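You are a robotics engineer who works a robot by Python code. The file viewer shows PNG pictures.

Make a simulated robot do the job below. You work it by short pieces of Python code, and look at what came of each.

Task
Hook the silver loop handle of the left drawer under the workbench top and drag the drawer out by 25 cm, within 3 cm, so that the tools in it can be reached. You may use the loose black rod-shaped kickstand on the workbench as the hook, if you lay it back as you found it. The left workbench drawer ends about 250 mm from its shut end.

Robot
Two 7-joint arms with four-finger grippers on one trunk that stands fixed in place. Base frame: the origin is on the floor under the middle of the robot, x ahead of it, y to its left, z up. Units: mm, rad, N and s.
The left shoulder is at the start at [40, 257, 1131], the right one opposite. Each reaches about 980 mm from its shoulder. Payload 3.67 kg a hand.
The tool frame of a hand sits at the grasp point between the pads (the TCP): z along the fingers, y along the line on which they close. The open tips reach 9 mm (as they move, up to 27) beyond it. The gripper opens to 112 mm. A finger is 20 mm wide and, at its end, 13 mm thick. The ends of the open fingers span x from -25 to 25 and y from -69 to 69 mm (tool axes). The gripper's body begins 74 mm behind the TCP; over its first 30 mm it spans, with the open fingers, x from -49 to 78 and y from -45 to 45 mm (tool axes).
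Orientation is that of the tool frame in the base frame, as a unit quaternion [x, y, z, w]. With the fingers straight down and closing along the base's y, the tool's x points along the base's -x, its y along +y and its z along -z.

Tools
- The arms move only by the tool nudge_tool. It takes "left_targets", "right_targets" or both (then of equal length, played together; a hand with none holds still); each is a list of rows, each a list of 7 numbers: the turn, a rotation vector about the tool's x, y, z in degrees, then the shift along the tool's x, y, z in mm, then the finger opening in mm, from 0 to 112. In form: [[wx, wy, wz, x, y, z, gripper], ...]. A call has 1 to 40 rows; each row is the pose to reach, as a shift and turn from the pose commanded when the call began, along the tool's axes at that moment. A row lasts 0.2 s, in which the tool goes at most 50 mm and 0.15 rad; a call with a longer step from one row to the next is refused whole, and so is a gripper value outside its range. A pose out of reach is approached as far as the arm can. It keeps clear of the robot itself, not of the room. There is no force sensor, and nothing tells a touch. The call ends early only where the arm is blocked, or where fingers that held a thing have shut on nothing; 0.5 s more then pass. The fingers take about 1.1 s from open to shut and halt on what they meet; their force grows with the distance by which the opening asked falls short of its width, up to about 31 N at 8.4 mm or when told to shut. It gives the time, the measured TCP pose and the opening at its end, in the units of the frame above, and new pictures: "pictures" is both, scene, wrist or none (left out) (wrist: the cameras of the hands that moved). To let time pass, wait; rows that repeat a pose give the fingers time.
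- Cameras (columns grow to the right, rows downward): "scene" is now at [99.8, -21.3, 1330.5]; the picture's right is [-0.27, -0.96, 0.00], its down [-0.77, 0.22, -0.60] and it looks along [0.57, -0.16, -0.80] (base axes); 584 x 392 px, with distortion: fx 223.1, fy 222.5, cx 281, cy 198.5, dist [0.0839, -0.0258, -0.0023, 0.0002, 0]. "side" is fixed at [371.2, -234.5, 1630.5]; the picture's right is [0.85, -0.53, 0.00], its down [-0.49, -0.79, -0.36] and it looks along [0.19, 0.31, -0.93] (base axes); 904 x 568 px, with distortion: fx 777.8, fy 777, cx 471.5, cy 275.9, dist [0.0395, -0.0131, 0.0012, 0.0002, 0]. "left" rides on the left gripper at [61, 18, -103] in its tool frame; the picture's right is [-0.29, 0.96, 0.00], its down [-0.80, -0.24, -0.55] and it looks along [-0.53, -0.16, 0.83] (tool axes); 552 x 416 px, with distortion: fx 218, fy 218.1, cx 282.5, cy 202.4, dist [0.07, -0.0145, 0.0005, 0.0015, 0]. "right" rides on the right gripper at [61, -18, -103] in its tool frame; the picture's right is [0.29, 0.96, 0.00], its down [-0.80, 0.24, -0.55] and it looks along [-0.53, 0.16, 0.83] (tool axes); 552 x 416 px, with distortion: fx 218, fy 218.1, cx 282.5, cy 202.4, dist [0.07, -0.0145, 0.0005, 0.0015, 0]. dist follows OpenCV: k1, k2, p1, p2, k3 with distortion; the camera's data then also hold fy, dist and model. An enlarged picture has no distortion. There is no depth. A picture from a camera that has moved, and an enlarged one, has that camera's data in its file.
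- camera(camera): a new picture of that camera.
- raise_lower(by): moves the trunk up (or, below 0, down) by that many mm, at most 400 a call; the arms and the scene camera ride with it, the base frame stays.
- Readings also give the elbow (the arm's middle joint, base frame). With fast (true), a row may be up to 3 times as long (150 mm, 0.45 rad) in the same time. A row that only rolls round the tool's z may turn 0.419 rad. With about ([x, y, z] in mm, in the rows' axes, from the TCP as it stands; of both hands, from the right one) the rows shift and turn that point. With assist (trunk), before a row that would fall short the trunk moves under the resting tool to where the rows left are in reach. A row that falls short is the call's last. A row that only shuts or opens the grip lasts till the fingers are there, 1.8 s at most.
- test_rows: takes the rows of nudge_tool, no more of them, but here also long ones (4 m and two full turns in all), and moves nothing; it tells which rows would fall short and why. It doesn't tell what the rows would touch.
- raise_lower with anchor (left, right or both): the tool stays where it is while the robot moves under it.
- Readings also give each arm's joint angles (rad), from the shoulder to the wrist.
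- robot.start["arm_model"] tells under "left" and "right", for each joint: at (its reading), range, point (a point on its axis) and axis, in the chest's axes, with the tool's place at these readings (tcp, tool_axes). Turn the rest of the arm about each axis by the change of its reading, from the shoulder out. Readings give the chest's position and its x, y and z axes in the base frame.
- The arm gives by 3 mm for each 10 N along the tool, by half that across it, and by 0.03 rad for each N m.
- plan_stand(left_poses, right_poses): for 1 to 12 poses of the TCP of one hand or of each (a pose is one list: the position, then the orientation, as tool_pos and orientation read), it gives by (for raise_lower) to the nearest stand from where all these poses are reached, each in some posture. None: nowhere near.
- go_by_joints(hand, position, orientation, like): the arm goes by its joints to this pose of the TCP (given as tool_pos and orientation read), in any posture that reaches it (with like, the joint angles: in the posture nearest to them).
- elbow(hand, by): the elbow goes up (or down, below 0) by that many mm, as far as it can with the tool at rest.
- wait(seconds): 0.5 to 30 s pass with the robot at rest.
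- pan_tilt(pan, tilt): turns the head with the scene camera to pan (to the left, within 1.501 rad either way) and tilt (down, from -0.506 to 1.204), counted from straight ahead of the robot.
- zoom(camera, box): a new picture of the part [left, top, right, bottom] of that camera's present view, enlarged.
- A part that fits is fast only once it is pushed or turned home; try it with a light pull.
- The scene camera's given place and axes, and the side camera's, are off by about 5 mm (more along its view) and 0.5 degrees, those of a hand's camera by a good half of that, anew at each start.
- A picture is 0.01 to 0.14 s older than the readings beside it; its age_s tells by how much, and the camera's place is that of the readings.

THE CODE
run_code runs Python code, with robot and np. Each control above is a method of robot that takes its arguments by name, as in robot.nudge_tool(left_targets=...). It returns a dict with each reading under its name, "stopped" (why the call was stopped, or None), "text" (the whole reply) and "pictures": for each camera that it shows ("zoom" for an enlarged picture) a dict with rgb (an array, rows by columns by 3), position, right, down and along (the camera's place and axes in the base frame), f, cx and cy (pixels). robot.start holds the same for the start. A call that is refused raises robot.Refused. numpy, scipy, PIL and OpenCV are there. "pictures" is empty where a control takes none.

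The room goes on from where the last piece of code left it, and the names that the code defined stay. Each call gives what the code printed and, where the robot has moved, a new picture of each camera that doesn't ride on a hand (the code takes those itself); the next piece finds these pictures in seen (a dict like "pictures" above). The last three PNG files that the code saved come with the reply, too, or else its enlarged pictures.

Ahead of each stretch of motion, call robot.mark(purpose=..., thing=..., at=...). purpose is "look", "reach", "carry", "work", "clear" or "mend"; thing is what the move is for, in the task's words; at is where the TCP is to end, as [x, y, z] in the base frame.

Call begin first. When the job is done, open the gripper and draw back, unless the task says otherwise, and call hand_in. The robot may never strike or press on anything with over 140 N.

Request:
begin()

```text
The code runs in /workdir/runs/start0.
t: 0.0
left_tool_pos: [564.4, 156.3, 927.9]
left_orientation: [0.0, 1.0, 0.0, -0.002]
left_finger_gap: 112.2
left_joint angles: [1.241, 0.698, -1.119, 1.765, -1.784, 1.84, -2.162]
left_elbow: [315.8, 460.2, 1050.1]
right_tool_pos: [584.0, -338.0, 890.7]
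right_orientation: [0.0, 1.0, 0.0, 0.0]
right_finger_gap: 112.0
right_joint angles: [0.878, 0.88, -0.689, 1.696, 1.166, -1.902, 0.555]
right_elbow: [241.3, -515.4, 994.4]
trunk travel left (down, up): [-252.0, 262.0]
chest position: [6.6, 0.1, 1130.6]
chest axes: [[1.0, 0.0, -0.0049], [0.0, 1.0, 0.0006], [0.0049, -0.0006, 1.0]]
head pan, tilt: [-0.272, 0.929]
at 0 s; pictures: scene, side
```

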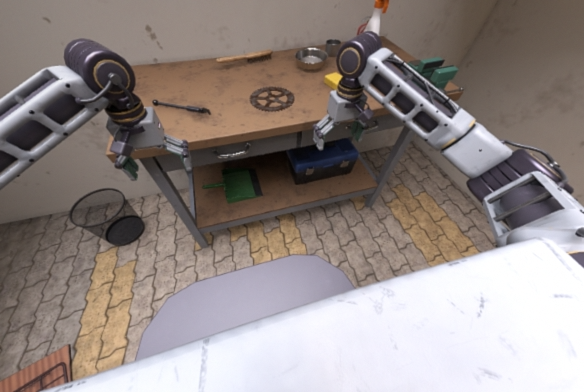

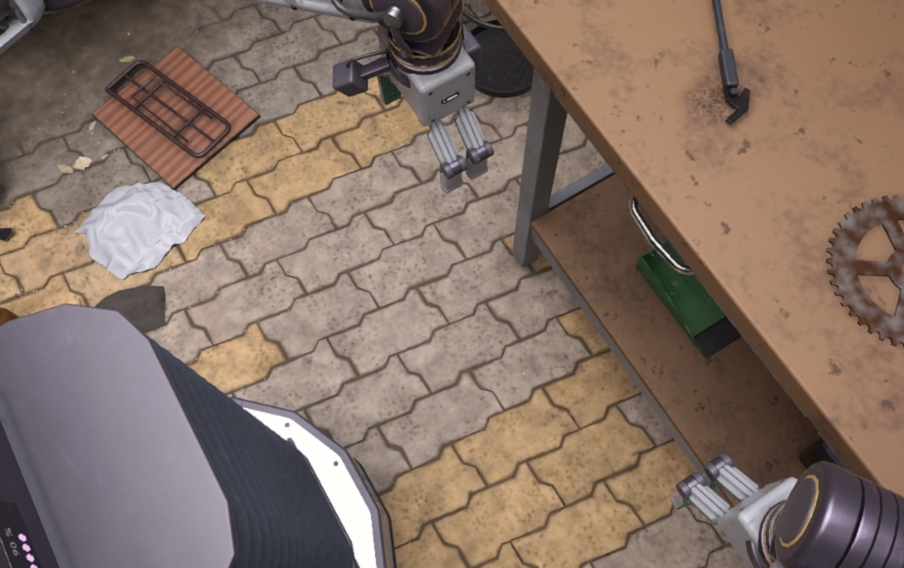

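```python
from PIL import Image
import json
print(robot.start.keys())
print(robot.start['text'])
print(json.dumps(robot.start['arm_model'],default=str))
r=robot.zoom(camera='scene',box=[130,70,330,210]); Z1=r['pictures']['zoom']
print({k:v for k,v in Z1.items() if k!='rgb'},Z1['rgb'].shape)
r=robot.zoom(camera='side',box=[560,150,780,330]); Z2=r['pictures']['zoom']
print({k:v for k,v in Z2.items() if k!='rgb'},Z2['rgb'].shape)
r=robot.zoom(camera='scene',box=[190,125,280,185]); Z3=r['pictures']['zoom']
print({k:v for k,v in Z3.items() if k!='rgb'},Z3['rgb'].shape)
```

```text
dict_keys(['stopped', 'text', 't', 'left_tool_pos', 'left_orientation', 'left_finger_gap', 'left_joint angles', 'left_elbow', 'right_tool_pos', 'right_orientation', 'right_finger_gap', 'right_joint angles', 'right_elbow', 'trunk travel left (down, up)', 'chest position', 'chest axes', 'head pan, tilt', 'pictures', 'arm_model'])
t: 0.0
left_tool_pos: [564.4, 156.3, 927.9]
left_orientation: [0.0, 1.0, 0.0, -0.002]
left_finger_gap: 112.2
left_joint angles: [1.241, 0.698, -1.119, 1.765, -1.784, 1.84, -2.162]
left_elbow: [315.8, 460.2, 1050.1]
right_tool_pos: [584.0, -338.0, 890.7]
right_orientation: [0.0, 1.0, 0.0, 0.0]
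right_finger_gap: 112.0
right_joint angles: [0.878, 0.88, -0.689, 1.696, 1.166, -1.902, 0.555]
right_elbow: [241.3, -515.4, 994.4]
trunk travel left (down, up): [-252.0, 262.0]
chest position: [6.6, 0.1, 1130.6]
chest axes: [[1.0, 0.0, -0.0049], [0.0, 1.0, 0.0006], [0.0049, -0.0006, 1.0]]
head pan, tilt: [-0.272, 0.929]
{"left": {"at": [1.24023, 0.69883, -1.11928, 1.76435, -1.78408, 1.84045, -2.16281], "range": [[-1.15192, 2.96706], [-0.40143, 2.56563], [-2.56563, 2.56563], [0.03491, 2.51327], [-2.86234, 2.86234], [-2.00713, 2.00713], [-3.00197, 3.00197]], "point": [[34.5, 181.8, 1.0], [34.5, 257.2, 0.9], [111.0, 325.0, -24.9], [311.7, 461.0, -77.9], [407.5, 374.9, -49.6], [553.0, 157.6, 24.1], [553.5, 157.6, -30.9]], "axis": [[0.0, -1.0, 0.0006], [0.32, 0.0006, 0.9474], [-0.7254, -0.6431, 0.2454], [-0.0221, -0.3346, -0.9421], [-0.5357, 0.7996, -0.2714], [0.8297, 0.5582, 0.007], [-0.0088, 0.0004, 1.0]], "slides": [false, false, false, false, false, false, false], "tcp": [554.9, 157.5, -197.3], "tool_axes": [[-1.0, -0.0001, -0.0088], [-0.0001, 1.0, -0.0004], [0.0088, -0.0004, -1.0]]}, "right": {"at": [0.87703, 0.88, -0.6901, 1.69646, 1.1664, -1.90206, 0.55501], "range": [[-1.15192, 2.96706], [-0.40143, 2.56563], [-2.56563, 2.56563], [0.03491, 2.51327], [-2.86234, 2.86234], [-2.00713, 2.00713], [-3.00197, 3.00197]], "point": [[34.5, -180.4, 1.2], [34.5, -255.8, 1.2], [86.3, -337.1, -41.4], [235.5, -513.7, -131.8], [357.1, -473.0, -101.2], [574.6, -337.4, -11.1], [575.1, -337.5, -66.1]], "axis": [[0.0, -1.0, 0.0006], [-0.6357, -0.0005, -0.7719], [0.4918, -0.771, -0.4046], [-0.0542, -0.4908, 0.8696], [0.8005, 0.4991, 0.3316], [0.5274, -0.8496, 0.0058], [0.0088, -0.0013, -1.0]], "slides": [false, false, false, false, false, false, false], "tcp": [576.5, -337.7, -232.6], "tool_axes":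 [[-1.0, -0.0006, -0.0088], [-0.0006, 1.0, -0.0013], [0.0088, -0.0013, -1.0]]}}
{'position': array([  99.8,  -21.3, 1330.5]), 'right': array([-2.684e-01, -9.633e-01,  7.000e-04]), 'down': array([-0.774 ,  0.2152, -0.5955]), 'along': array([ 0.5735, -0.1604, -0.8034]), 'f': 639.7, 'cx': 432.0, 'cy': 358.3, 'age_s': 0.018} (391, 584, 3)
{'position': array([ 371.2, -234.5, 1630.5]), 'right': array([ 0.8501, -0.5266,  0.    ]), 'down': array([-0.4909, -0.7925, -0.362 ]), 'along': array([ 0.1906,  0.3077, -0.9322]), 'f': 2465.1, 'cx': -174.2, 'cy': 399.1, 'age_s': 0.022} (571, 904, 3)
{'position': array([  99.8,  -21.3, 1330.5]), 'right': array([-2.684e-01, -9.633e-01,  7.000e-04]), 'down': array([-0.774 ,  0.2152, -0.5955]), 'along': array([ 0.5735, -0.1604, -0.8034]), 'f': 1465.5, 'cx': 590.3, 'cy': 478.7, 'age_s': 0.018} (391, 584, 3)
at 0 s; pictures: 002_zoom.png, 003_zoom.png, 004_zoom.png
```

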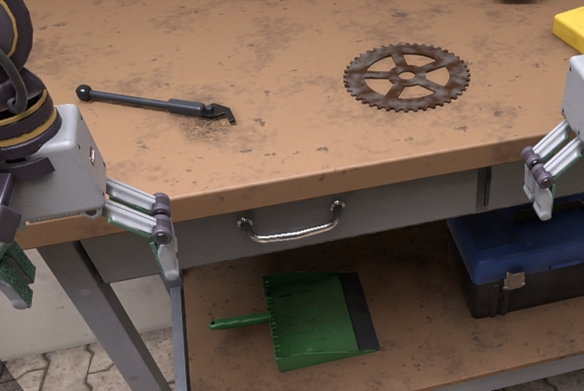

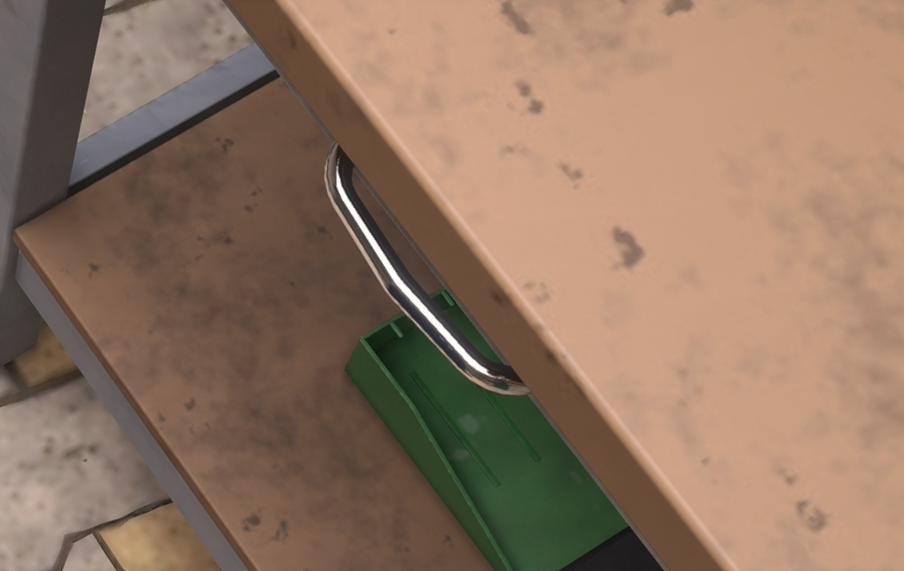

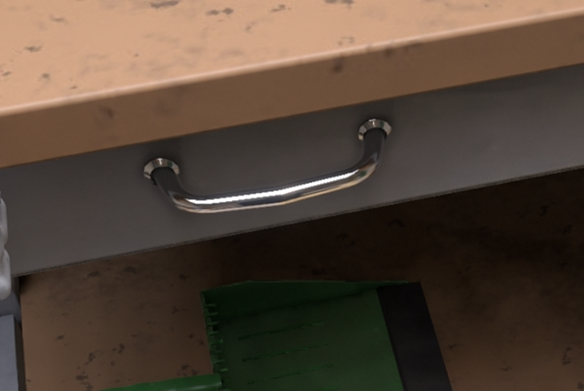

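```python
def P(z): print({k:v for k,v in z.items() if k!='rgb'},z['rgb'].shape)
r=robot.camera(camera='left'); L0=r['pictures']['left']; P(L0)
r=robot.camera(camera='right'); R0=r['pictures']['right']; P(R0)
r=robot.zoom(camera='side',box=[640,0,840,135]); Z4=r['pictures']['zoom']; P(Z4)
Image.fromarray(L0['rgb']).save('L0.png');Image.fromarray(R0['rgb']).save('R0.png');Image.fromarray(Z4['rgb']).save('Z4.png')
```

```text
{'position': array([ 503.2,  174.2, 1030.9]), 'right': array([ 2.881e-01,  9.576e-01, -4.000e-04]), 'down': array([ 0.7977, -0.2397,  0.5534]), 'along': array([ 0.5299, -0.1598, -0.8329]), 'f': 218.0, 'cx': 282.5, 'cy': 202.4, 'fy': 218.1, 'dist': array([ 0.07  , -0.0145,  0.0005,  0.0015,  0.    ]), 'model': 'radial', 'age_s': 0.031} (416, 552, 3)
{'position': array([ 524.5, -356.3,  994.7]), 'right': array([-2.880e-01,  9.576e-01,  4.000e-04]), 'down': array([0.7977, 0.2398, 0.5533]), 'along': array([ 0.5298,  0.1597, -0.833 ]), 'f': 218.0, 'cx': 282.5, 'cy': 202.4, 'fy': 218.1, 'dist': array([ 0.07  , -0.0145,  0.0005,  0.0015,  0.    ]), 'model': 'radial', 'age_s': 0.045} (416, 552, 3)
{'position': array([ 371.2, -234.5, 1630.5]), 'right': array([ 0.8501, -0.5266,  0.    ]), 'down': array([-0.4909, -0.7925, -0.362 ]), 'along': array([ 0.1906,  0.3077, -0.9322]), 'f': 3292.3, 'cx': -675.7, 'cy': 1163.2, 'age_s': 0.022} (571, 904, 3)
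at 0 s; pictures: L0.png, R0.png, Z4.png
```

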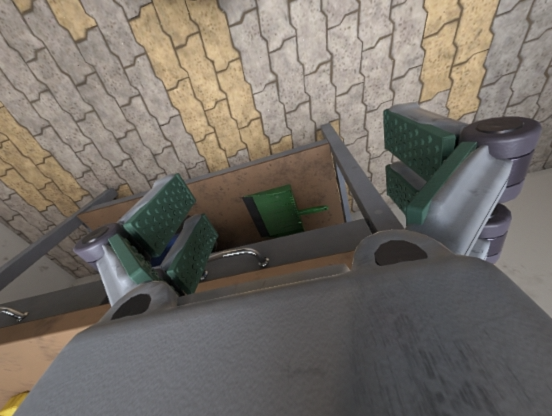

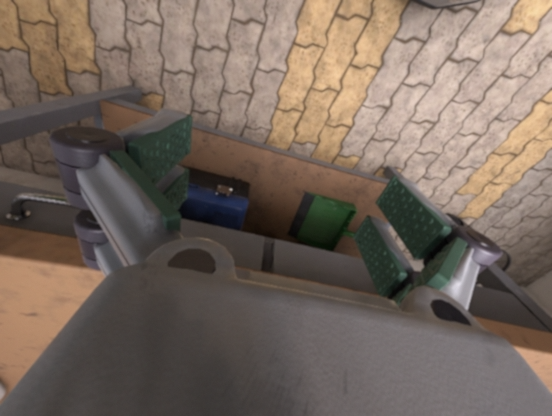

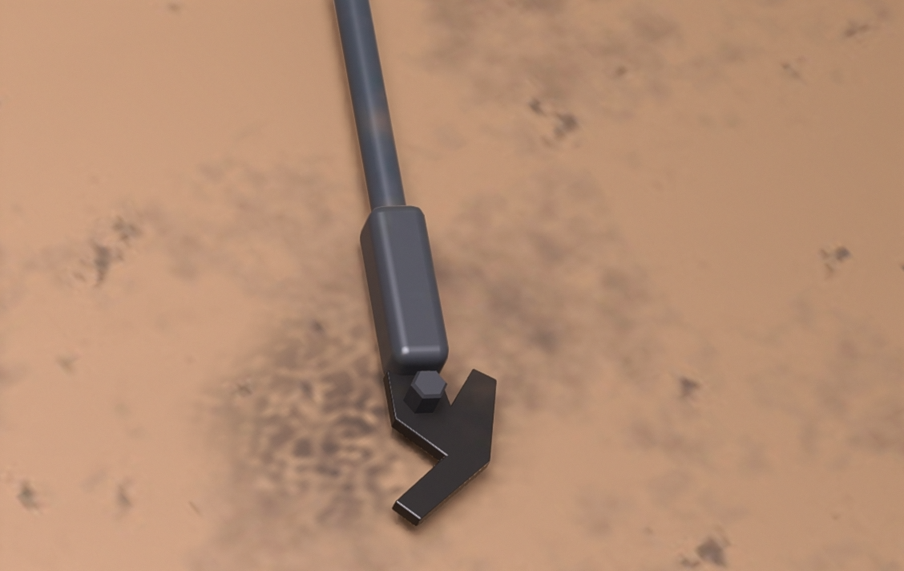

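```python
import cv2
def ray(z,u,v):
    if 'dist' in z and z.get('dist') is not None:
        K=np.array([[z['f'],0,z['cx']],[0,z.get('fy',z['f']),z['cy']],[0,0,1]])
        x,y=cv2.undistortPoints(np.array([[[u,v]]],float),K,np.array(z['dist'],float))[0,0]
    else:
        x=(u-z['cx'])/z['f'];y=(v-z['cy'])/z['f']
    d=np.array(z['right'])*x+np.array(z['down'])*y+np.array(z['along'])
    return np.array(z['position'],float),d/np.linalg.norm(d)
def tri(*rays):
    A=np.zeros((3,3));b=np.zeros(3)
    for o,d in rays:
        M=np.eye(3)-np.outer(d,d);A+=M;b+=M@o
    p=np.linalg.solve(A,b)
    return p,[round(float(np.linalg.norm(np.cross(p-o,d))),1) for o,d in rays]
def proj(z,p):
    q=np.array(p,float)-z['position'];x=q@z['right']/(q@z['along']);y=q@z['down']/(q@z['along'])
    if z.get('dist') is not None:
        k1,k2,p1,p2,k3=z['dist'];r2=x*x+y*y;s=1+k1*r2+k2*r2*r2+k3*r2**3
        x,y=x*s+2*p1*x*y+p2*(r2+2*x*x),y*s+p1*(r2+2*y*y)+2*p2*x*y
    return np.array([z['cx']+z['f']*x,z['cy']+z.get('fy',z['f'])*y])
def plane(z,a,b):
    o,d1=ray(z,*a);_,d2=ray(z,*b);n=np.cross(d1,d2);n/=np.linalg.norm(n);return n,n@o
def line2(p1,p2):
    d=np.cross(p1[0],p2[0]);d/=np.linalg.norm(d)
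    p=np.linalg.solve(np.array([p1[0],p2[0],[0,1,0]]),[p1[1],p2[1],0]);return p,d
np.set_printoptions(precision=3,suppress=True)
print('top edge',line2(plane(Z3,(0,112),(584,11)),plane(Z2,(280,0),(733,571))))
print('low edge',line2(plane(Z3,(0,166),(584,64)),plane(Z2,(224,0),(667,571))))
print('kick tip',tri(ray(Z1,232,123),ray(Z4,406,512)))
r=robot.zoom(camera='left',box=[190,210,310,300]); Z5=r['pictures']['zoom']; P(Z5)
r=robot.zoom(camera='scene',box=[205,136,259,172]); Z6=r['pictures']['zoom']; P(Z6)
r=robot.zoom(camera='side',box=[590,185,750,285]); Z7=r['pictures']['zoom']; P(Z7)
```

```text
top edge (array([758.629,   0.   , 838.067]), array([-0.005,  1.   ,  0.001]))
low edge (array([755.551,   0.   , 806.299]), array([-0.001,  1.   ,  0.003]))
kick tip (array([891.121,  31.663, 840.29 ]), [1.4, 1.4])
{'position': array([ 503.2,  174.2, 1030.9]), 'right': array([ 0.288,  0.958, -0.   ]), 'down': array([ 0.798, -0.24 ,  0.553]), 'along': array([ 0.53 , -0.16 , -0.833]), 'f': 1010.4, 'cx': 424.5, 'cy': -31.7, 'age_s': 0.031} (417, 552, 3)
{'position': array([  99.8,  -21.3, 1330.5]), 'right': array([-0.268, -0.963,  0.001]), 'down': array([-0.774,  0.215, -0.596]), 'along': array([ 0.574, -0.16 , -0.803]), 'f': 2433.9, 'cx': 821.0, 'cy': 677.8, 'age_s': 0.018} (391, 584, 3)
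{'position': array([ 371.2, -234.5, 1630.5]), 'right': array([ 0.85 , -0.527,  0.   ]), 'down': array([-0.491, -0.792, -0.362]), 'along': array([ 0.191,  0.308, -0.932]), 'f': 4428.1, 'cx': -673.9, 'cy': 518.0, 'age_s': 0.022} (571, 904, 3)
at 0 s; pictures: 008_zoom.png, 009_zoom.png, 010_zoom.png
```

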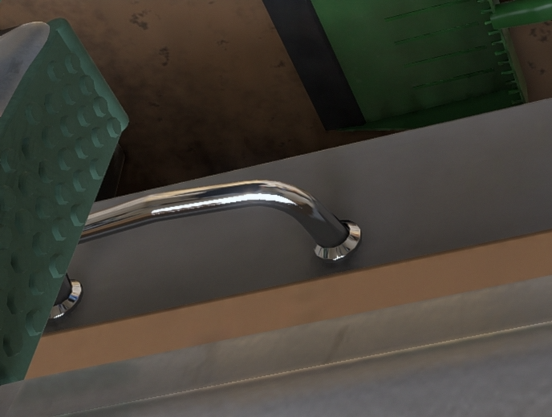

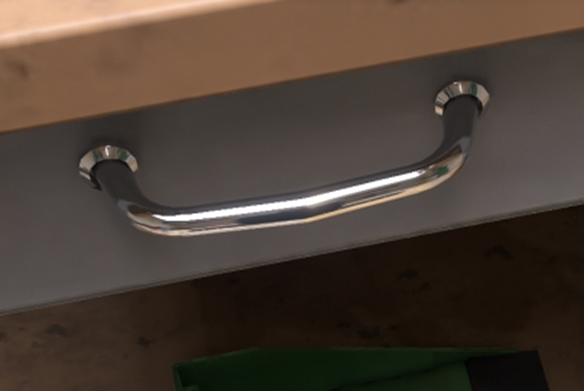

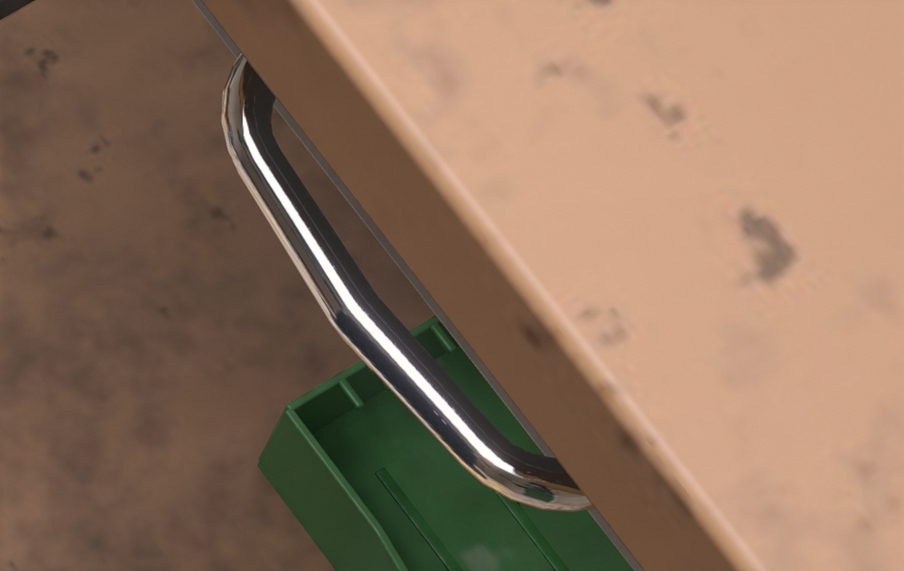

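```python
print('mount L',tri(ray(Z6,108,167),ray(Z5,338,241)))
print('mount R',tri(ray(Z6,462,100),ray(Z5,60,298)))
print('mid',tri(ray(Z6,306,206),ray(Z7,353,310)))
print('mid3',tri(ray(Z6,306,206),ray(Z7,353,310),ray(Z5,160,205)))
print('cornerL',tri(ray(Z6,152,219),ray(Z7,250,135),ray(Z5,281,195)))
print('cornerR',tri(ray(Z6,440,170),ray(Z7,500,470)))
print('drawer low edge',line2(plane(Z6,(0,314),(584,203)),plane(Z5,(95,201),(552,98))))
print('drawer low edge',line2(plane(Z6,(0,314),(584,203)),plane(Z7,(192,0),(637,571))))
print('bench low edge',line2(plane(Z6,(0,132),(584,28)),plane(Z7,(200,0),(645,571))))
print('bench low edge',line2(plane(Z5,(45,337),(552,231)),plane(Z7,(200,0),(645,571))))
def atx(r,x): o,d=r; return o+d*(x-o[0])/d[0]
def atz(r,z): o,d=r; return o+d*(z-o[2])/d[2]
for z in (755,760,765,770):
    print(z,atz(ray(Z6,108,167),z),atz(ray(Z6,462,100),z),atz(ray(Z6,306,206),z),'|',atz(ray(Z5,338,241),z),atz(ray(Z5,60,298),z),atz(ray(Z5,160,205),z),'|',atz(ray(Z7,353,310),z))
```

```text
mount L (array([806.646,  45.074, 742.31 ]), [0.5, 0.5])
mount R (array([805.511, -82.753, 743.852]), [0.2, 0.2])
mid (array([770.439, -18.799, 739.846]), [1.2, 1.2])
mid3 (array([769.77 , -18.967, 739.964]), [0.9, 1.6, 0.9])
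cornerL (array([777.646,  30.981, 739.32 ]), [2.3, 1.9, 0.6])
cornerR (array([773.289, -67.065, 742.747]), [1.6, 1.6])
drawer low edge (array([817.484,   0.   , 673.016]), array([-0.005, -1.   ,  0.007]))
drawer low edge (array([816.89 ,   0.   , 673.561]), array([-0.002,  1.   , -0.001]))
bench low edge (array([757.081,   0.   , 804.829]), array([-0.001,  1.   , -0.001]))
bench low edge (array([756.234,   0.   , 806.639]), array([-0.003, -1.   ,  0.011]))
755 [790.579  43.685 755.   ] [792.376 -81.621 755.   ] [752.424 -19.867 755.   ] | [794.044  50.491 755.   ] [793.52  -72.633 755.   ] [754.851  -8.894 755.   ] | [764.183 -21.359 755.   ]
760 [784.578  43.121 760.   ] [786.359 -81.097 760.   ] [746.753 -19.879 760.   ] | [788.774  52.733 760.   ] [788.258 -68.16  760.   ] [750.291  -5.576 760.   ] | [761.939 -22.577 760.   ]
765 [778.576  42.556 765.   ] [780.342 -80.573 765.   ] [741.083 -19.892 765.   ] | [783.503  54.975 765.   ] [782.997 -63.686 765.   ] [745.73   -2.258 765.   ] | [759.695 -23.794 765.   ]
770 [772.575  41.992 770.   ] [774.325 -80.048 770.   ] [735.413 -19.904 770.   ] | [778.232  57.217 770.   ] [777.736 -59.213 770.   ] [741.17   1.06 770.  ] | [757.45  -25.011 770.   ]
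at 0 s; pictures: none, as the robot has not moved
```

```python
r=robot.zoom(camera='scene',box=[95,95,215,190]); G1=r['pictures']['zoom']; P(G1)
r=robot.zoom(camera='side',box=[310,10,550,200]); G2=r['pictures']['zoom']; P(G2)
r=robot.zoom(camera='side',box=[650,430,850,568]); G3=r['pictures']['zoom']; P(G3)
```

```text
{'position': array([  99.8,  -21.3, 1330.5]), 'right': array([-0.268, -0.963,  0.001]), 'down': array([-0.774,  0.215, -0.596]), 'along': array([ 0.574, -0.16 , -0.803]), 'f': 935.8, 'cx': 801.2, 'cy': 424.4, 'age_s': 0.018} (391, 584, 3)
{'position': array([ 371.2, -234.5, 1630.5]), 'right': array([ 0.85 , -0.527,  0.   ]), 'down': array([-0.491, -0.792, -0.362]), 'along': array([ 0.191,  0.308, -0.932]), 'f': 2343.4, 'cx': 576.6, 'cy': 799.2, 'age_s': 0.022} (571, 904, 3)
{'position': array([ 371.2, -234.5, 1630.5]), 'right': array([ 0.85 , -0.527,  0.   ]), 'down': array([-0.491, -0.792, -0.362]), 'along': array([ 0.191,  0.308, -0.932]), 'f': 3228.9, 'cx': -693.1, 'cy': -632.8, 'age_s': 0.022} (571, 904, 3)
at 0 s; pictures: 011_zoom.png, 012_zoom.png, 013_zoom.png
```

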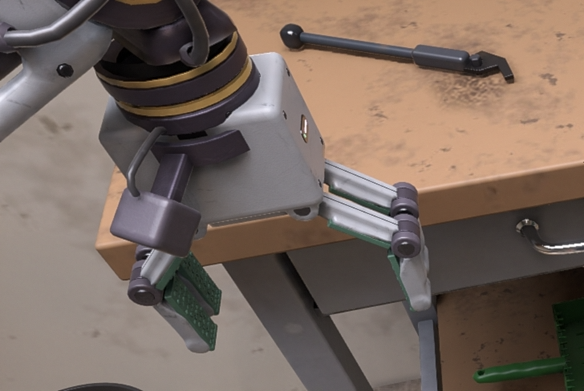

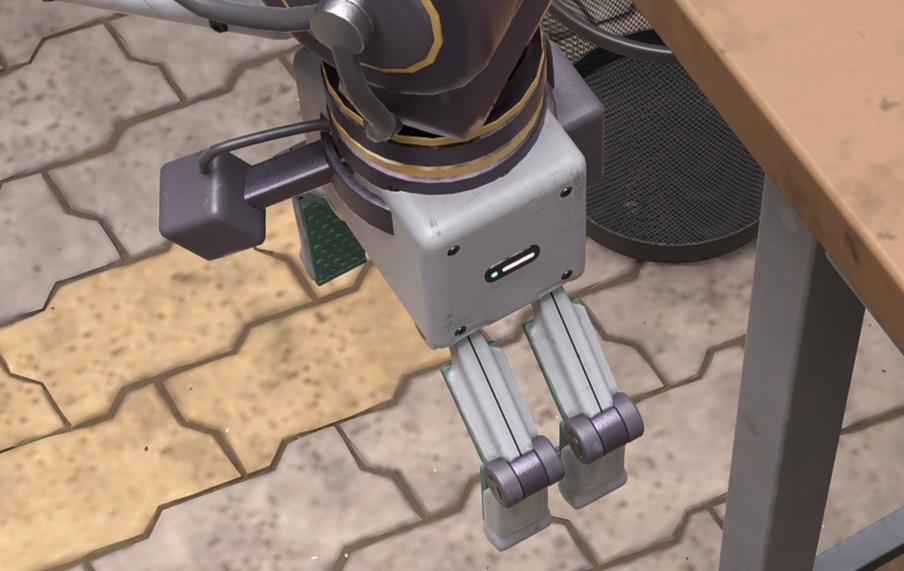

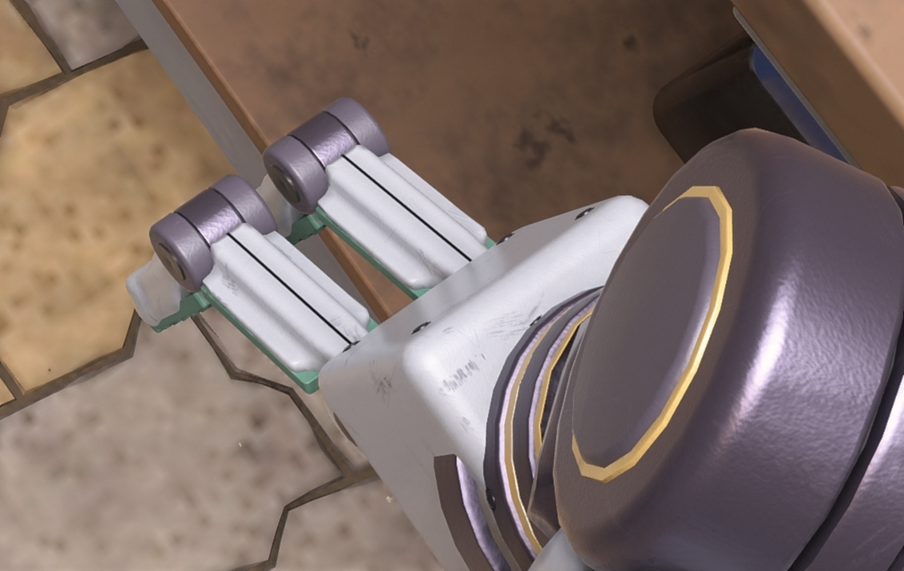

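```python
from scipy.spatial.transform import Rotation as Rot
S=robot.start
p0=np.array(S['left_tool_pos']);R0m=Rot.from_quat(S['left_orientation']).as_matrix()
def totool(p): return R0m.T@(p-p0)
def ontool(z,u,v,x=25):
    o,d=ray(z,u,v);o=totool(o);d=R0m.T@d
    return o+d*(x-o[0])/d[0]
print('knuckle',totool(tri(ray(G1,405,246),ray(G2,494,489))[0]),ontool(G1,405,246),ontool(G1,142,295),ontool(G2,494,489))
print('pivot',ontool(G1,303,212),ontool(G1,196,232))
for n,a,b in [('body top corner near',(262,84),(428,243)),('screw',(320,181),(461,331)),('screw2',(322,139),(567,274)),('screw3',(284,116),(454,251)),('screw4',(288,73),(567,191))]:
    p,e=tri(ray(G1,*a),ray(G2,*b));print(n,totool(p),e)
# rectified side profile on plane x=25
def rect(z,x=25,sc=4):
    ys=np.arange(-100,100,1/sc);zs=np.arange(-170,30,1/sc)
    Y,Zz=np.meshgrid(ys,zs);pts=np.stack([np.full_like(Y,x),Y,Zz],-1)@R0m.T+p0
    q=pts-z['position'];a=q@z['along'];xx=q@z['right']/a;yy=q@z['down']/a
    if z.get('dist') is not None:
        k1,k2,p1,p2,k3=z['dist'];r2=xx*xx+yy*yy;s=1+k1*r2+k2*r2*r2
        xx,yy=xx*s+2*p1*xx*yy+p2*(r2+2*xx*xx),yy*s+p1*(r2+2*yy*yy)+2*p2*xx*yy
        xx[(a<=0)|(r2>3)]=-99
    im=cv2.remap(z['rgb'],(z['cx']+z['f']*xx).astype('f4'),(z['cy']+z['f']*yy).astype('f4'),cv2.INTER_CUBIC)
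    for y in range(-100,100,20):
        cv2.line(im,(int((y+100)*sc),0),(int((y+100)*sc),im.shape[0]),(255,255,0),1);cv2.putText(im,str(y),(int((y+100)*sc)+2,12),0,0.4,(255,0,0))
    for zz in range(-160,30,20):
        cv2.line(im,(0,int((zz+170)*sc)),(im.shape[1],int((zz+170)*sc)),(255,255,0),1);cv2.putText(im,str(zz),(2,int((zz+170)*sc)-2),0,0.4,(255,0,0))
    return im
Image.fromarray(rect(G1)).save('r1.png');Image.fromarray(rect(L0)).save('r2.png')
```

```text
knuckle [ 24.226 -68.01  -38.726] [ 25.    -68.849 -38.884] [ 25.     69.389 -37.616] [ 25.    -69.035 -42.59 ]
pivot [ 25.    -27.892 -72.798] [ 25.     25.467 -71.732]
body top corner near [  27.246  -41.627 -146.944] [1.5, 1.5]
screw [ 16.731 -39.282 -84.908] [1.6, 1.6]
screw2 [-21.929 -38.625 -83.972] [1.9, 1.9]
screw3 [  16.114  -37.75  -124.381] [1.8, 1.8]
screw4 [ -22.85   -37.37  -124.009] [2.1, 2.1]
at 0 s; pictures: r1.png, r2.png
```

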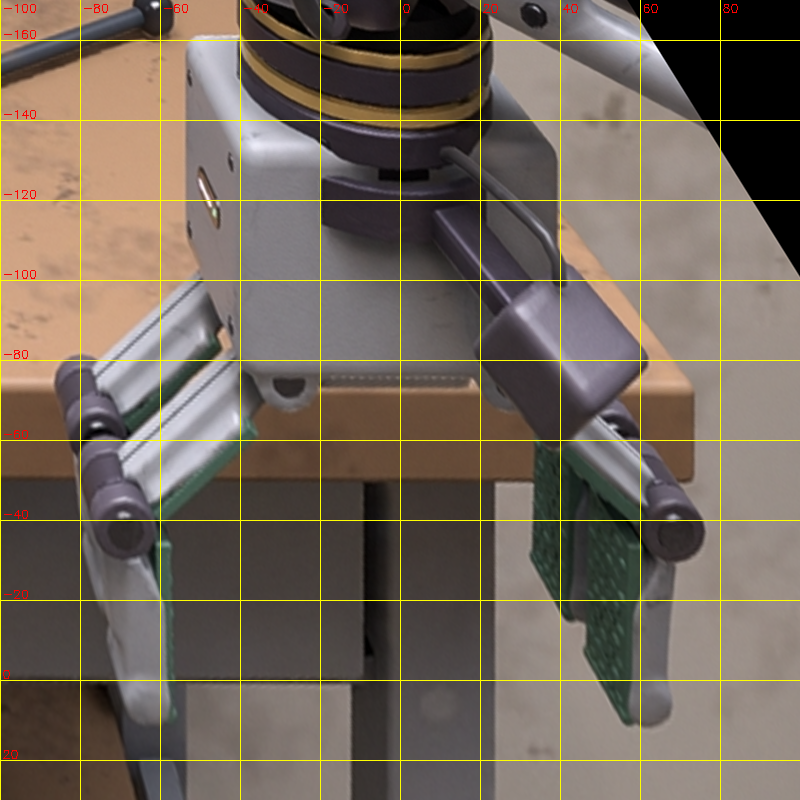

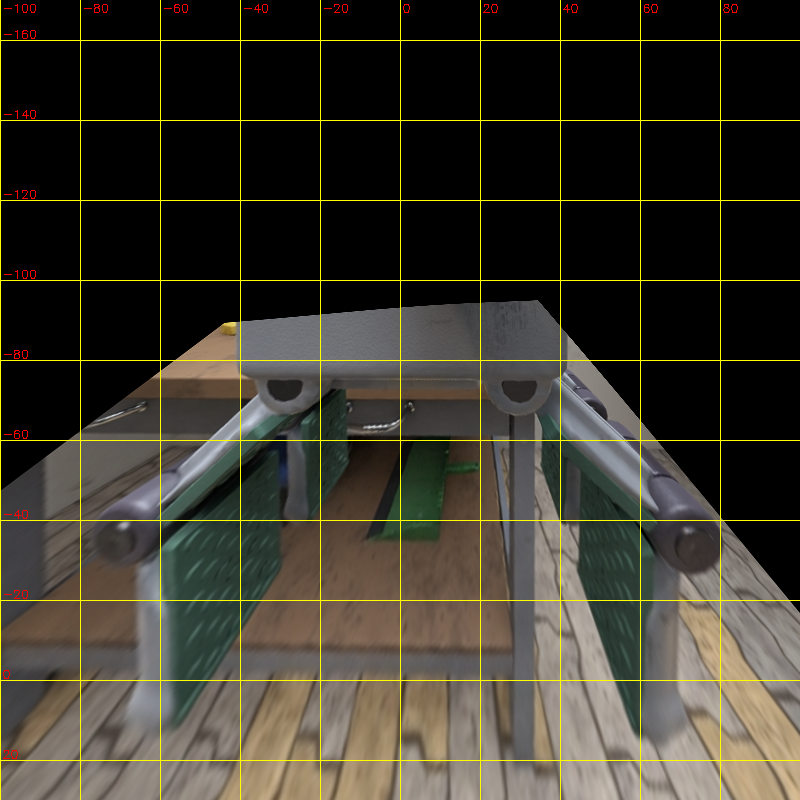

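```python
from scipy.spatial.transform import Slerp
def Rth(th):
    t=np.radians(th);z=np.array([np.cos(t),0,-np.sin(t)]);x=np.array([0,-1.,0]);return np.column_stack([x,np.cross(z,x),z])
TIP=np.array([0,-56.,9.])   # inner corner of the upper finger pair, tool frame
def pose_tip(tip,th): R=Rth(th);return np.array(tip,float)-R@TIP,R
def rows(poses,base,g=112):
    pb,Rb=base
    return [[*map(float,np.degrees(Rot.from_matrix(Rb.T@R).as_rotvec())),*map(float,Rb.T@(p-pb)),g] for p,R in poses]
def steps(poses,base):
    a=[base]+poses
    return max(np.linalg.norm(a[i+1][0]-a[i][0]) for i in range(len(poses))),max(Rot.from_matrix(a[i][1].T@a[i+1][1]).magnitude() for i in range(len(poses)))
# side outline of upper finger + body (tool -y, z)
out=[(56,-35),(56,9),(69,9),(69,-28)]+[(69+8*np.cos(a),-38.5+8*np.sin(a)) for a in np.radians([60,30,0,-30,-50])]+[(45,-77),(45,-145),(40,-170),(55,-200),(55,-260)]
O=np.concatenate([np.linspace(out[i],out[i+1],30) for i in range(len(out)-1)])
O3=np.column_stack([np.zeros(len(O)),-O[:,0],O[:,1]])
def clear(pose,B,E=(756,805,841),F=809):
    p,R=pose;W=O3@R.T+p
    db=np.min(np.hypot(W[:,0]-B[0],W[:,2]-B[2]))-6
    dx=E[0]-W[:,0];dz=np.maximum(E[1]-W[:,2],W[:,2]-E[2])
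    de=np.min(np.where((dx<0)&(dz<0),np.maximum(dx,dz),np.hypot(np.maximum(dx,0),np.maximum(dz,0))))
    return np.round([db,de,F-W[:,0].max()],1)
B=np.array([770.,-19,741])
cmd=(p0.copy(),R0m.copy())
pre=pose_tip(B+[-38,0,22],36)
print(pre[0],clear(pre,B))
N=20
sl=Slerp([0,1],Rot.from_matrix([cmd[1],pre[1]]))
c1=pre[0]+np.array([-70,10,45])
app=[]
for i in range(1,N+1):
    u=i/N;s=3*u*u-2*u**3
    app.append(((1-s)**2*cmd[0]+2*s*(1-s)*c1+s*s*pre[0],sl(s).as_matrix()))
print(steps(app,cmd))
keys=[((-38,22),36),((-15,20),36),((2,16),38),((13,8),43),((17,-2),51),((18,-11),60)]
hk=[pose_tip(B+[k[0],0,k[1]],t) for k,t in keys]
for h in hk: print(h[0],clear(h,B))
end=(hk[-1][0]+[-256,0,0],hk[-1][1]); up=(end[0]+[-30,0,130],end[1])
r=robot.test_rows(left_targets=rows(app+hk[1:]+[end,up],cmd));print(r['text'])
```

```text
[691.803 -19.    722.985] [37.7 35.1 69.4]
(np.float64(25.328443495141666), 0.13305857254050543)
[691.803 -19.    722.985] [37.7 35.1 69.4]
[714.803 -19.    720.985] [19.  23.2 46.4]
[730.431 -19.    718.412] [10.1  8.1 29. ]
[738.226 -19.    714.182] [ 8.7  6.2 17.1]
[737.816 -19.    710.752] [ 6.  11.  11.9]
[735.003 -19.    709.794] [ 4.1 12.1  9.7]
every row is in reach
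at 0 s; pictures: scene, side
```

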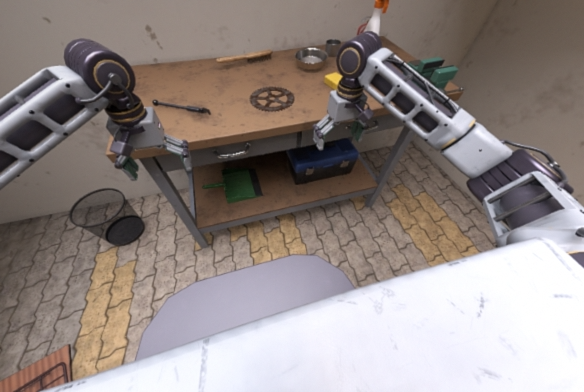

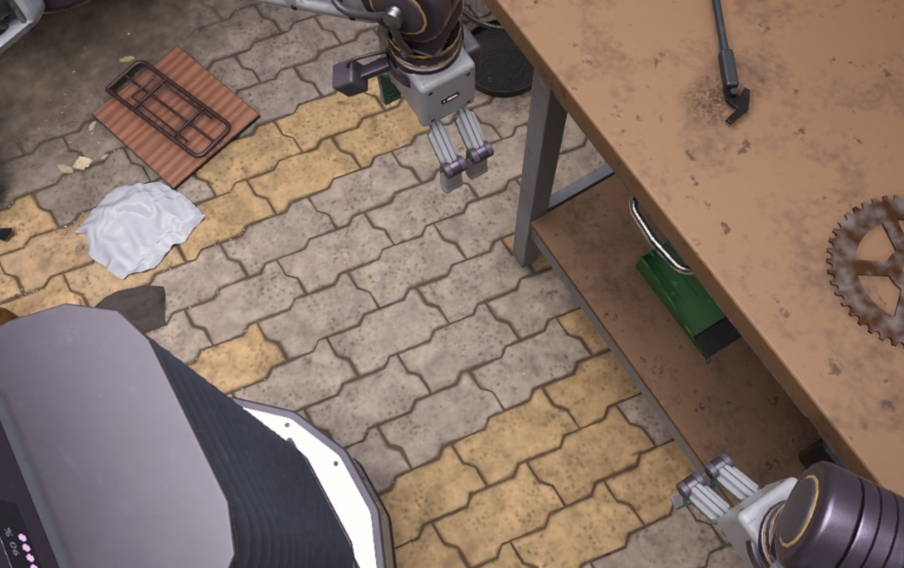

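```python
r=robot.zoom(camera='scene',box=[265,115,345,169]); J1=r['pictures']['zoom']
r=robot.zoom(camera='right',box=[215,205,335,295]); J2=r['pictures']['zoom']
r=robot.zoom(camera='right',box=[0,160,120,250]); J3=r['pictures']['zoom']
print([clear(a,B).tolist() for a in app[::2]])
```

```text
[[263.4, 204.7, 243.0], [245.5, 188.7, 231.2], [215.0, 162.2, 210.3], [178.0, 131.4, 183.6], [140.3, 101.9, 154.9], [106.3, 74.7, 127.7], [78.6, 52.8, 104.7], [58.5, 40.4, 87.3], [45.3, 36.1, 75.9], [38.6, 35.2, 70.1]]
at 0 s; pictures: 016_zoom.png, 017_zoom.png, 018_zoom.png
```

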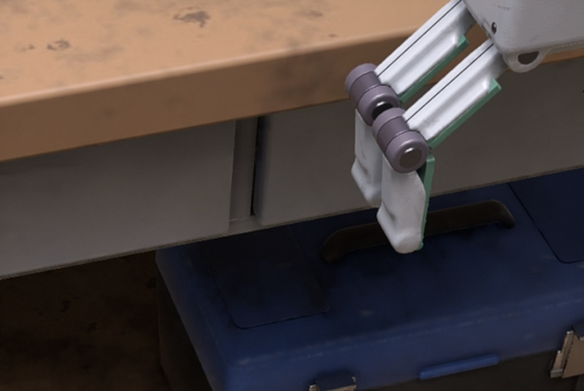

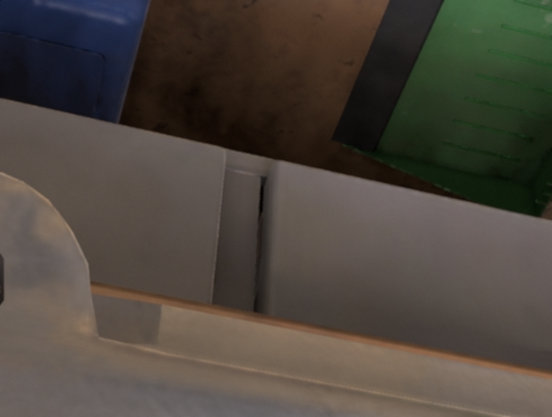

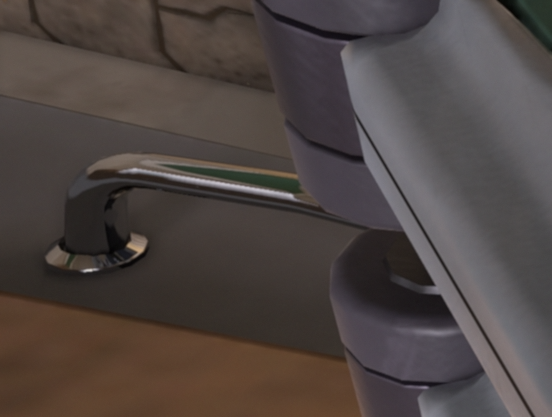

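```python
print('drawer R corner',tri(ray(J1,230,230),ray(J2,280,162)))
robot.mark(purpose='reach',thing='silver loop handle of the left drawer',at=[round(float(v)) for v in pre[0]])
r=robot.nudge_tool(left_targets=rows(app,cmd),pictures='wrist');print(r['text']);cmd=pre;M1=r
L1=r['pictures']['left'];P(L1)
Image.fromarray(L1['rgb']).resize((1104,832),Image.BICUBIC).save('L1.png')
print(pre[0],Rot.from_matrix(pre[1]).as_quat())
print([proj(L1,p) for p in ([806.6,45,742.3],[805.5,-82.8,743.8],B)])
```

```text
drawer R corner (array([ 801.71 , -285.775,  691.389]), [0.6, 0.6])
t: 5.1
left_tool_pos: [690.3, -19.4, 724.8]
left_orientation: [-0.629, 0.63, -0.323, 0.322]
left_finger_gap: 112.2
left_joint angles: [1.3, 0.265, -1.909, 1.449, -2.869, 1.096, 0.211]
left_elbow: [369.7, 321.8, 1025.3]
right_tool_pos: [585.9, -339.0, 890.9]
right_orientation: [0.0, 1.0, 0.0, 0.0]
right_finger_gap: 112.0
right_joint angles: [0.878, 0.88, -0.689, 1.696, 1.168, -1.904, 0.555]
right_elbow: [241.3, -516.0, 996.2]
left joints allow a turn about the tool's z of: [3.665, -2.793]
trunk travel left (down, up): [-252.0, 262.0]
chest position: [6.4, -1.0, 1128.9]
chest axes: [[1.0, 0.0, -0.005], [0.0, 1.0, 0.0014], [0.005, -0.0014, 1.0]]
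head pan, tilt: [-0.272, 0.929]
{'position': array([595.1, -78.1, 768. ]), 'right': array([-0.559,  0.285, -0.778]), 'down': array([-0.309,  0.799,  0.515]), 'along': array([ 0.769,  0.529, -0.359]), 'f': 218.0, 'cx': 282.5, 'cy': 202.4, 'fy': 218.1, 'dist': array([ 0.07 , -0.015,  0.001,  0.002,  0.   ]), 'model': 'radial', 'age_s': 0.042} (416, 552, 3)
[691.803 -19.    722.985] [ 0.63  -0.63   0.321 -0.321]
[array([224.136, 220.658]), array([148.24 ,  93.347]), array([207.462, 176.401])]
at 5 s; pictures: scene, side, L1.png
```

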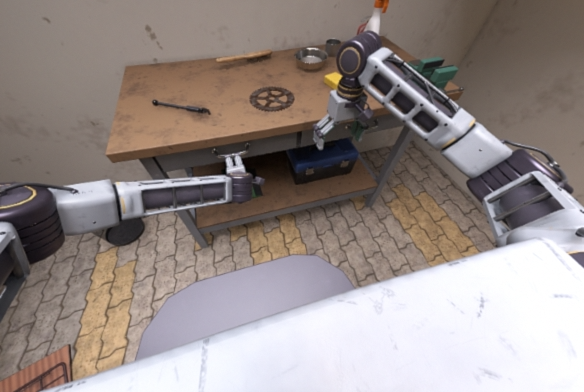

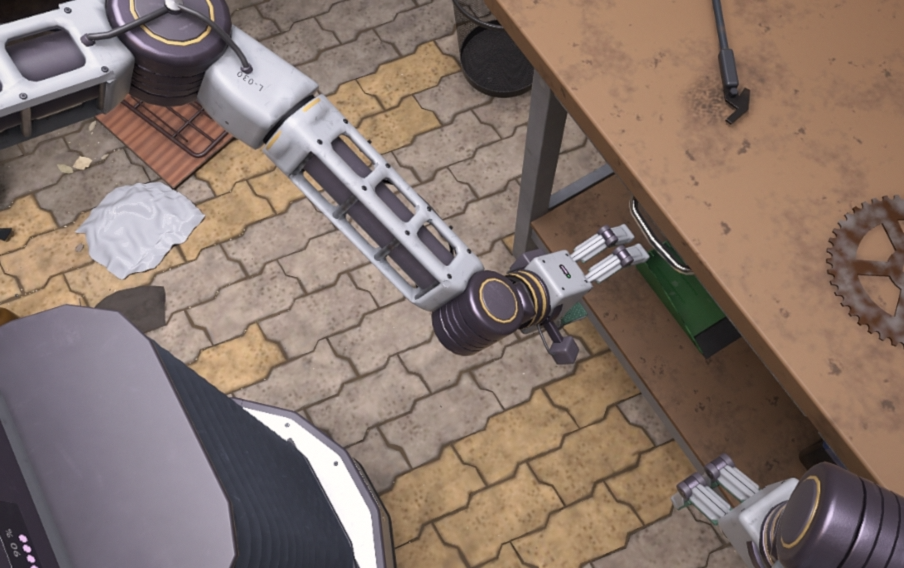

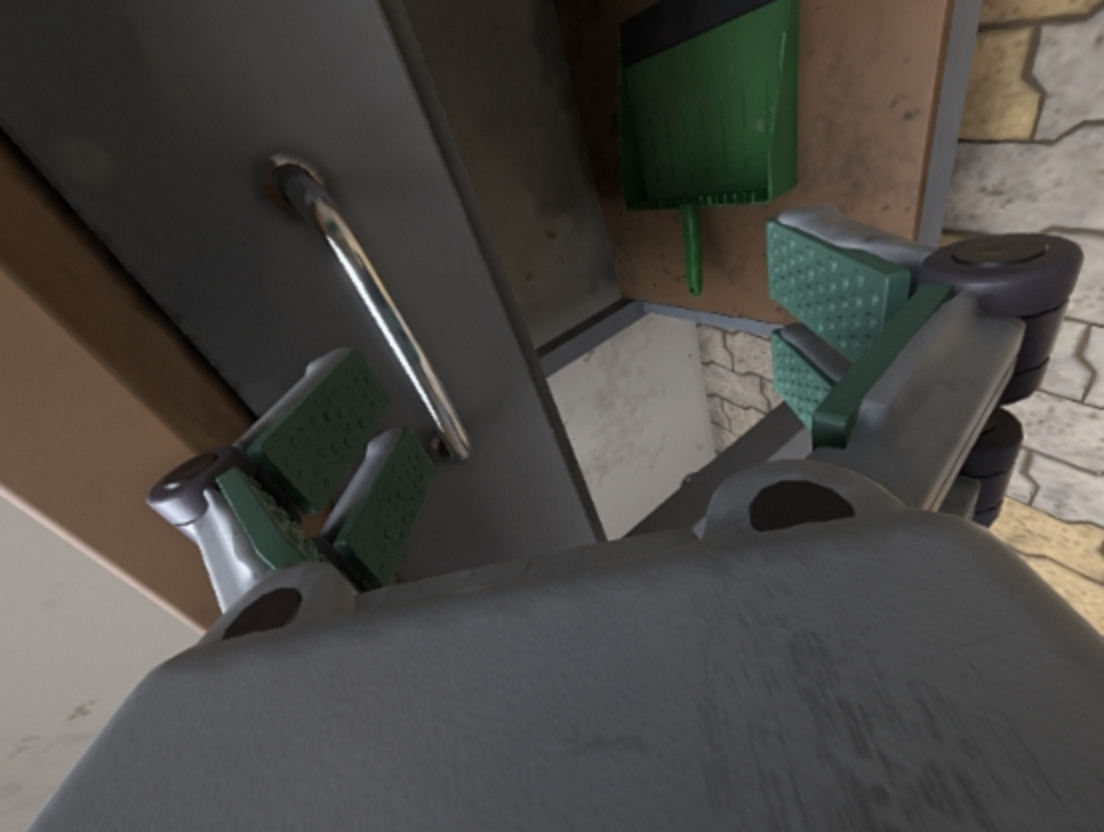

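```python
r=robot.zoom(camera='left',box=[40,60,300,256]); H1=r['pictures']['zoom']
r=robot.zoom(camera='side',box=[550,180,730,294]); H2=r['pictures']['zoom']
r=robot.zoom(camera='scene',box=[195,128,275,182]); H3=r['pictures']['zoom']
def meas(r): return np.array(r['left_tool_pos']),Rot.from_quat(r['left_orientation']).as_matrix()
FP=[[25,-56,9],[5,-56,9],[-5,-56,9],[-25,-56,9],[25,-69,9],[-25,-69,9],[25,-69,-38.5],[25,56,9],[5,56,9],[-5,56,9],[-25,56,9]]
def overlay(z,pose,name,sc=2,extra=()):
    im=cv2.resize(z['rgb'],None,fx=sc,fy=sc,interpolation=cv2.INTER_CUBIC)
    def dot(p,c):
        u=(proj(z,p)+.5)*sc-.5;cv2.circle(im,(int(round(u[0])),int(round(u[1]))),3,c,-1)
    for f in FP: dot(pose[0]+pose[1]@np.array(f),(255,0,0))
    for p in extra: dot(p,(0,255,255))
    Image.fromarray(im).save(name)
ex=[[806.6,45,742.3],[805.5,-82.8,743.8],B]+[[756,y,z] for y in (-60,-40,-20,0,20) for z in (805.5,840)]
pm=meas(M1)
overlay(H1,pm,'H1.png',2,ex);overlay(H2,pm,'H2.png',1,ex);overlay(H3,pm,'H3.png',2,ex)
```

```text
at 5 s; pictures: H1.png, H2.png, H3.png
```

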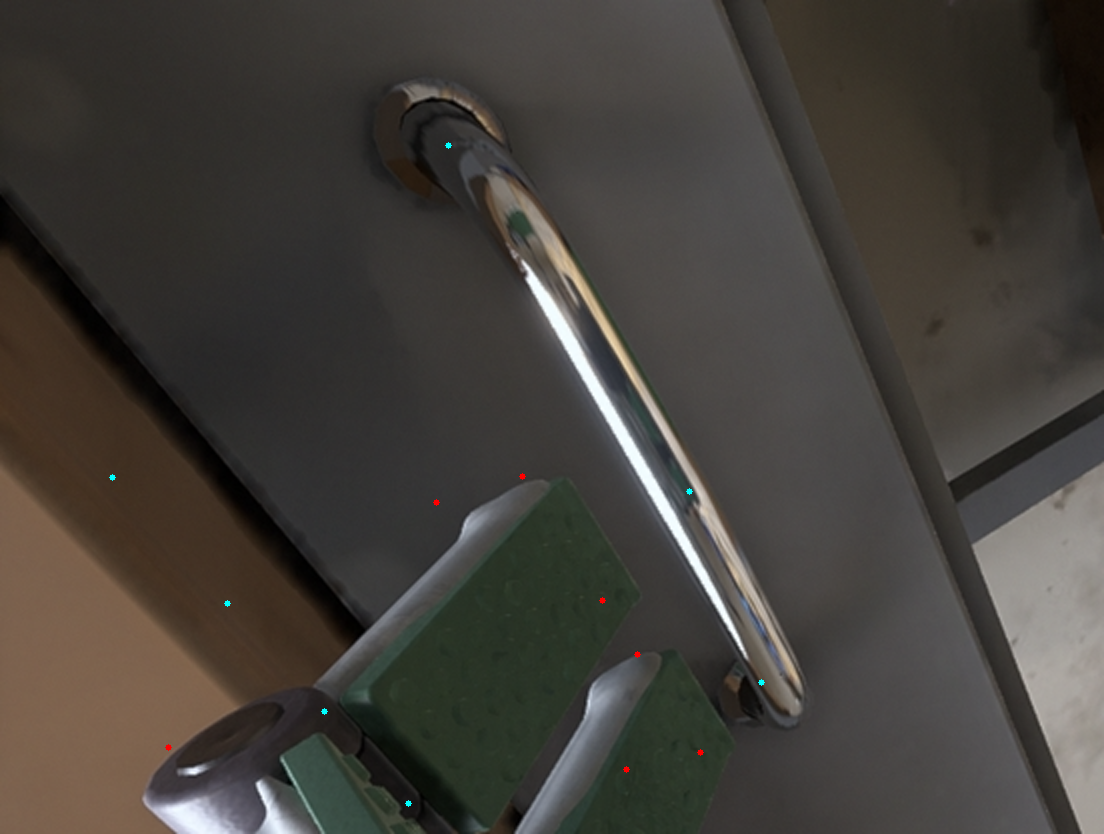

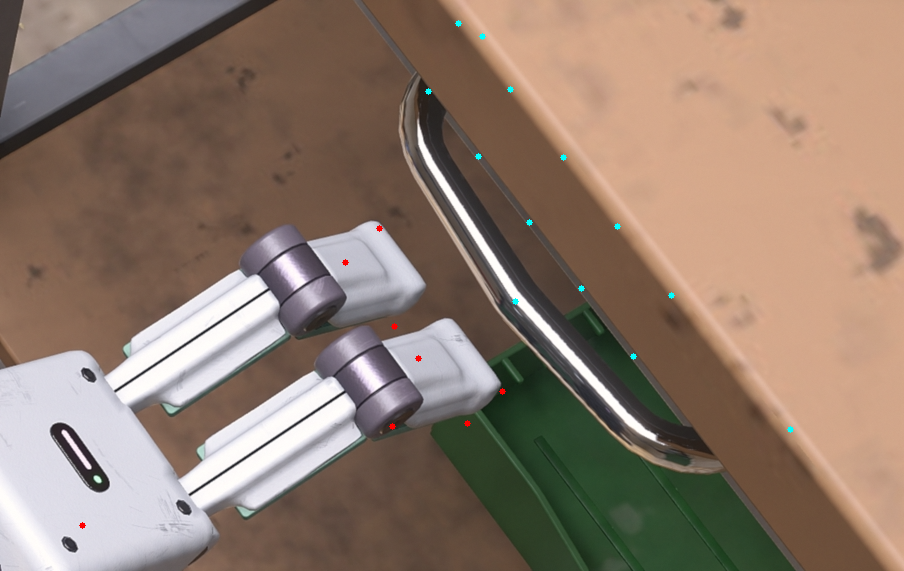

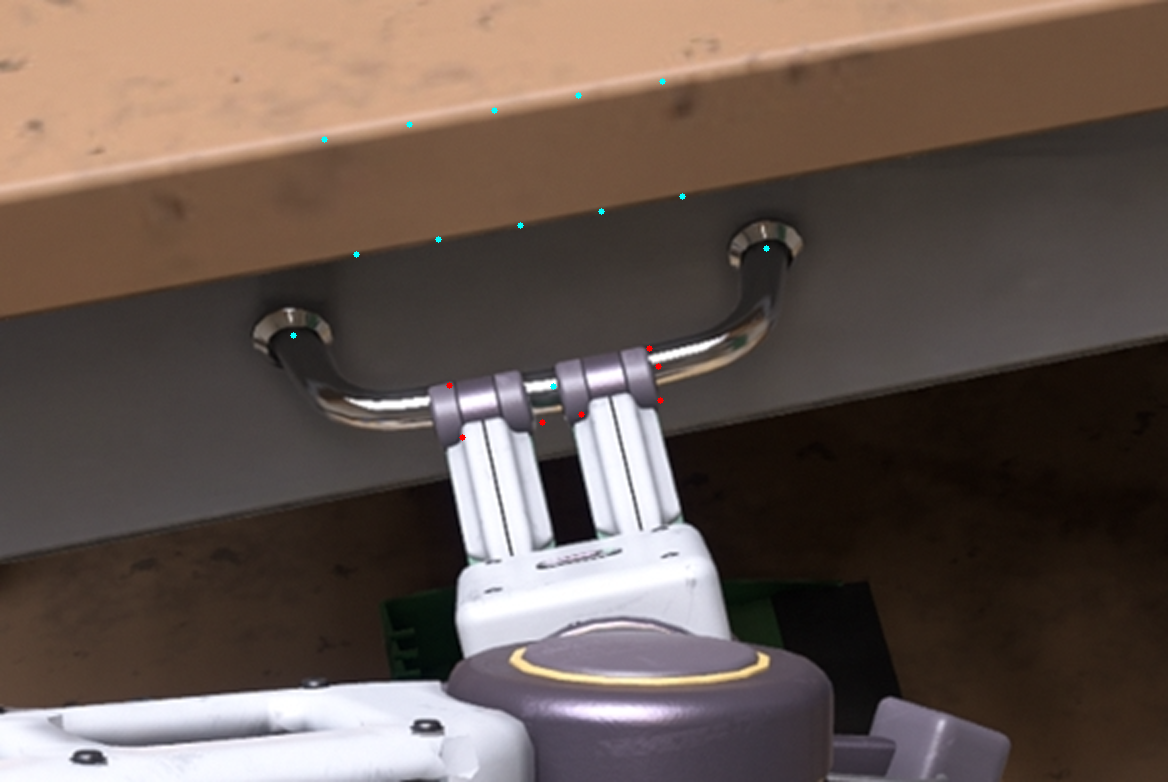

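```python
r=robot.zoom(camera='left',box=[360,85,552,230]); H4=r['pictures']['zoom']
overlay(H4,pm,'H4.png',2)
r=robot.zoom(camera='left',box=[0,100,300,326]); H5=r['pictures']['zoom']
overlay(H5,pm,'H5.png',2,ex)
```

```text
at 5 s; pictures: H4.png, H5.png
```

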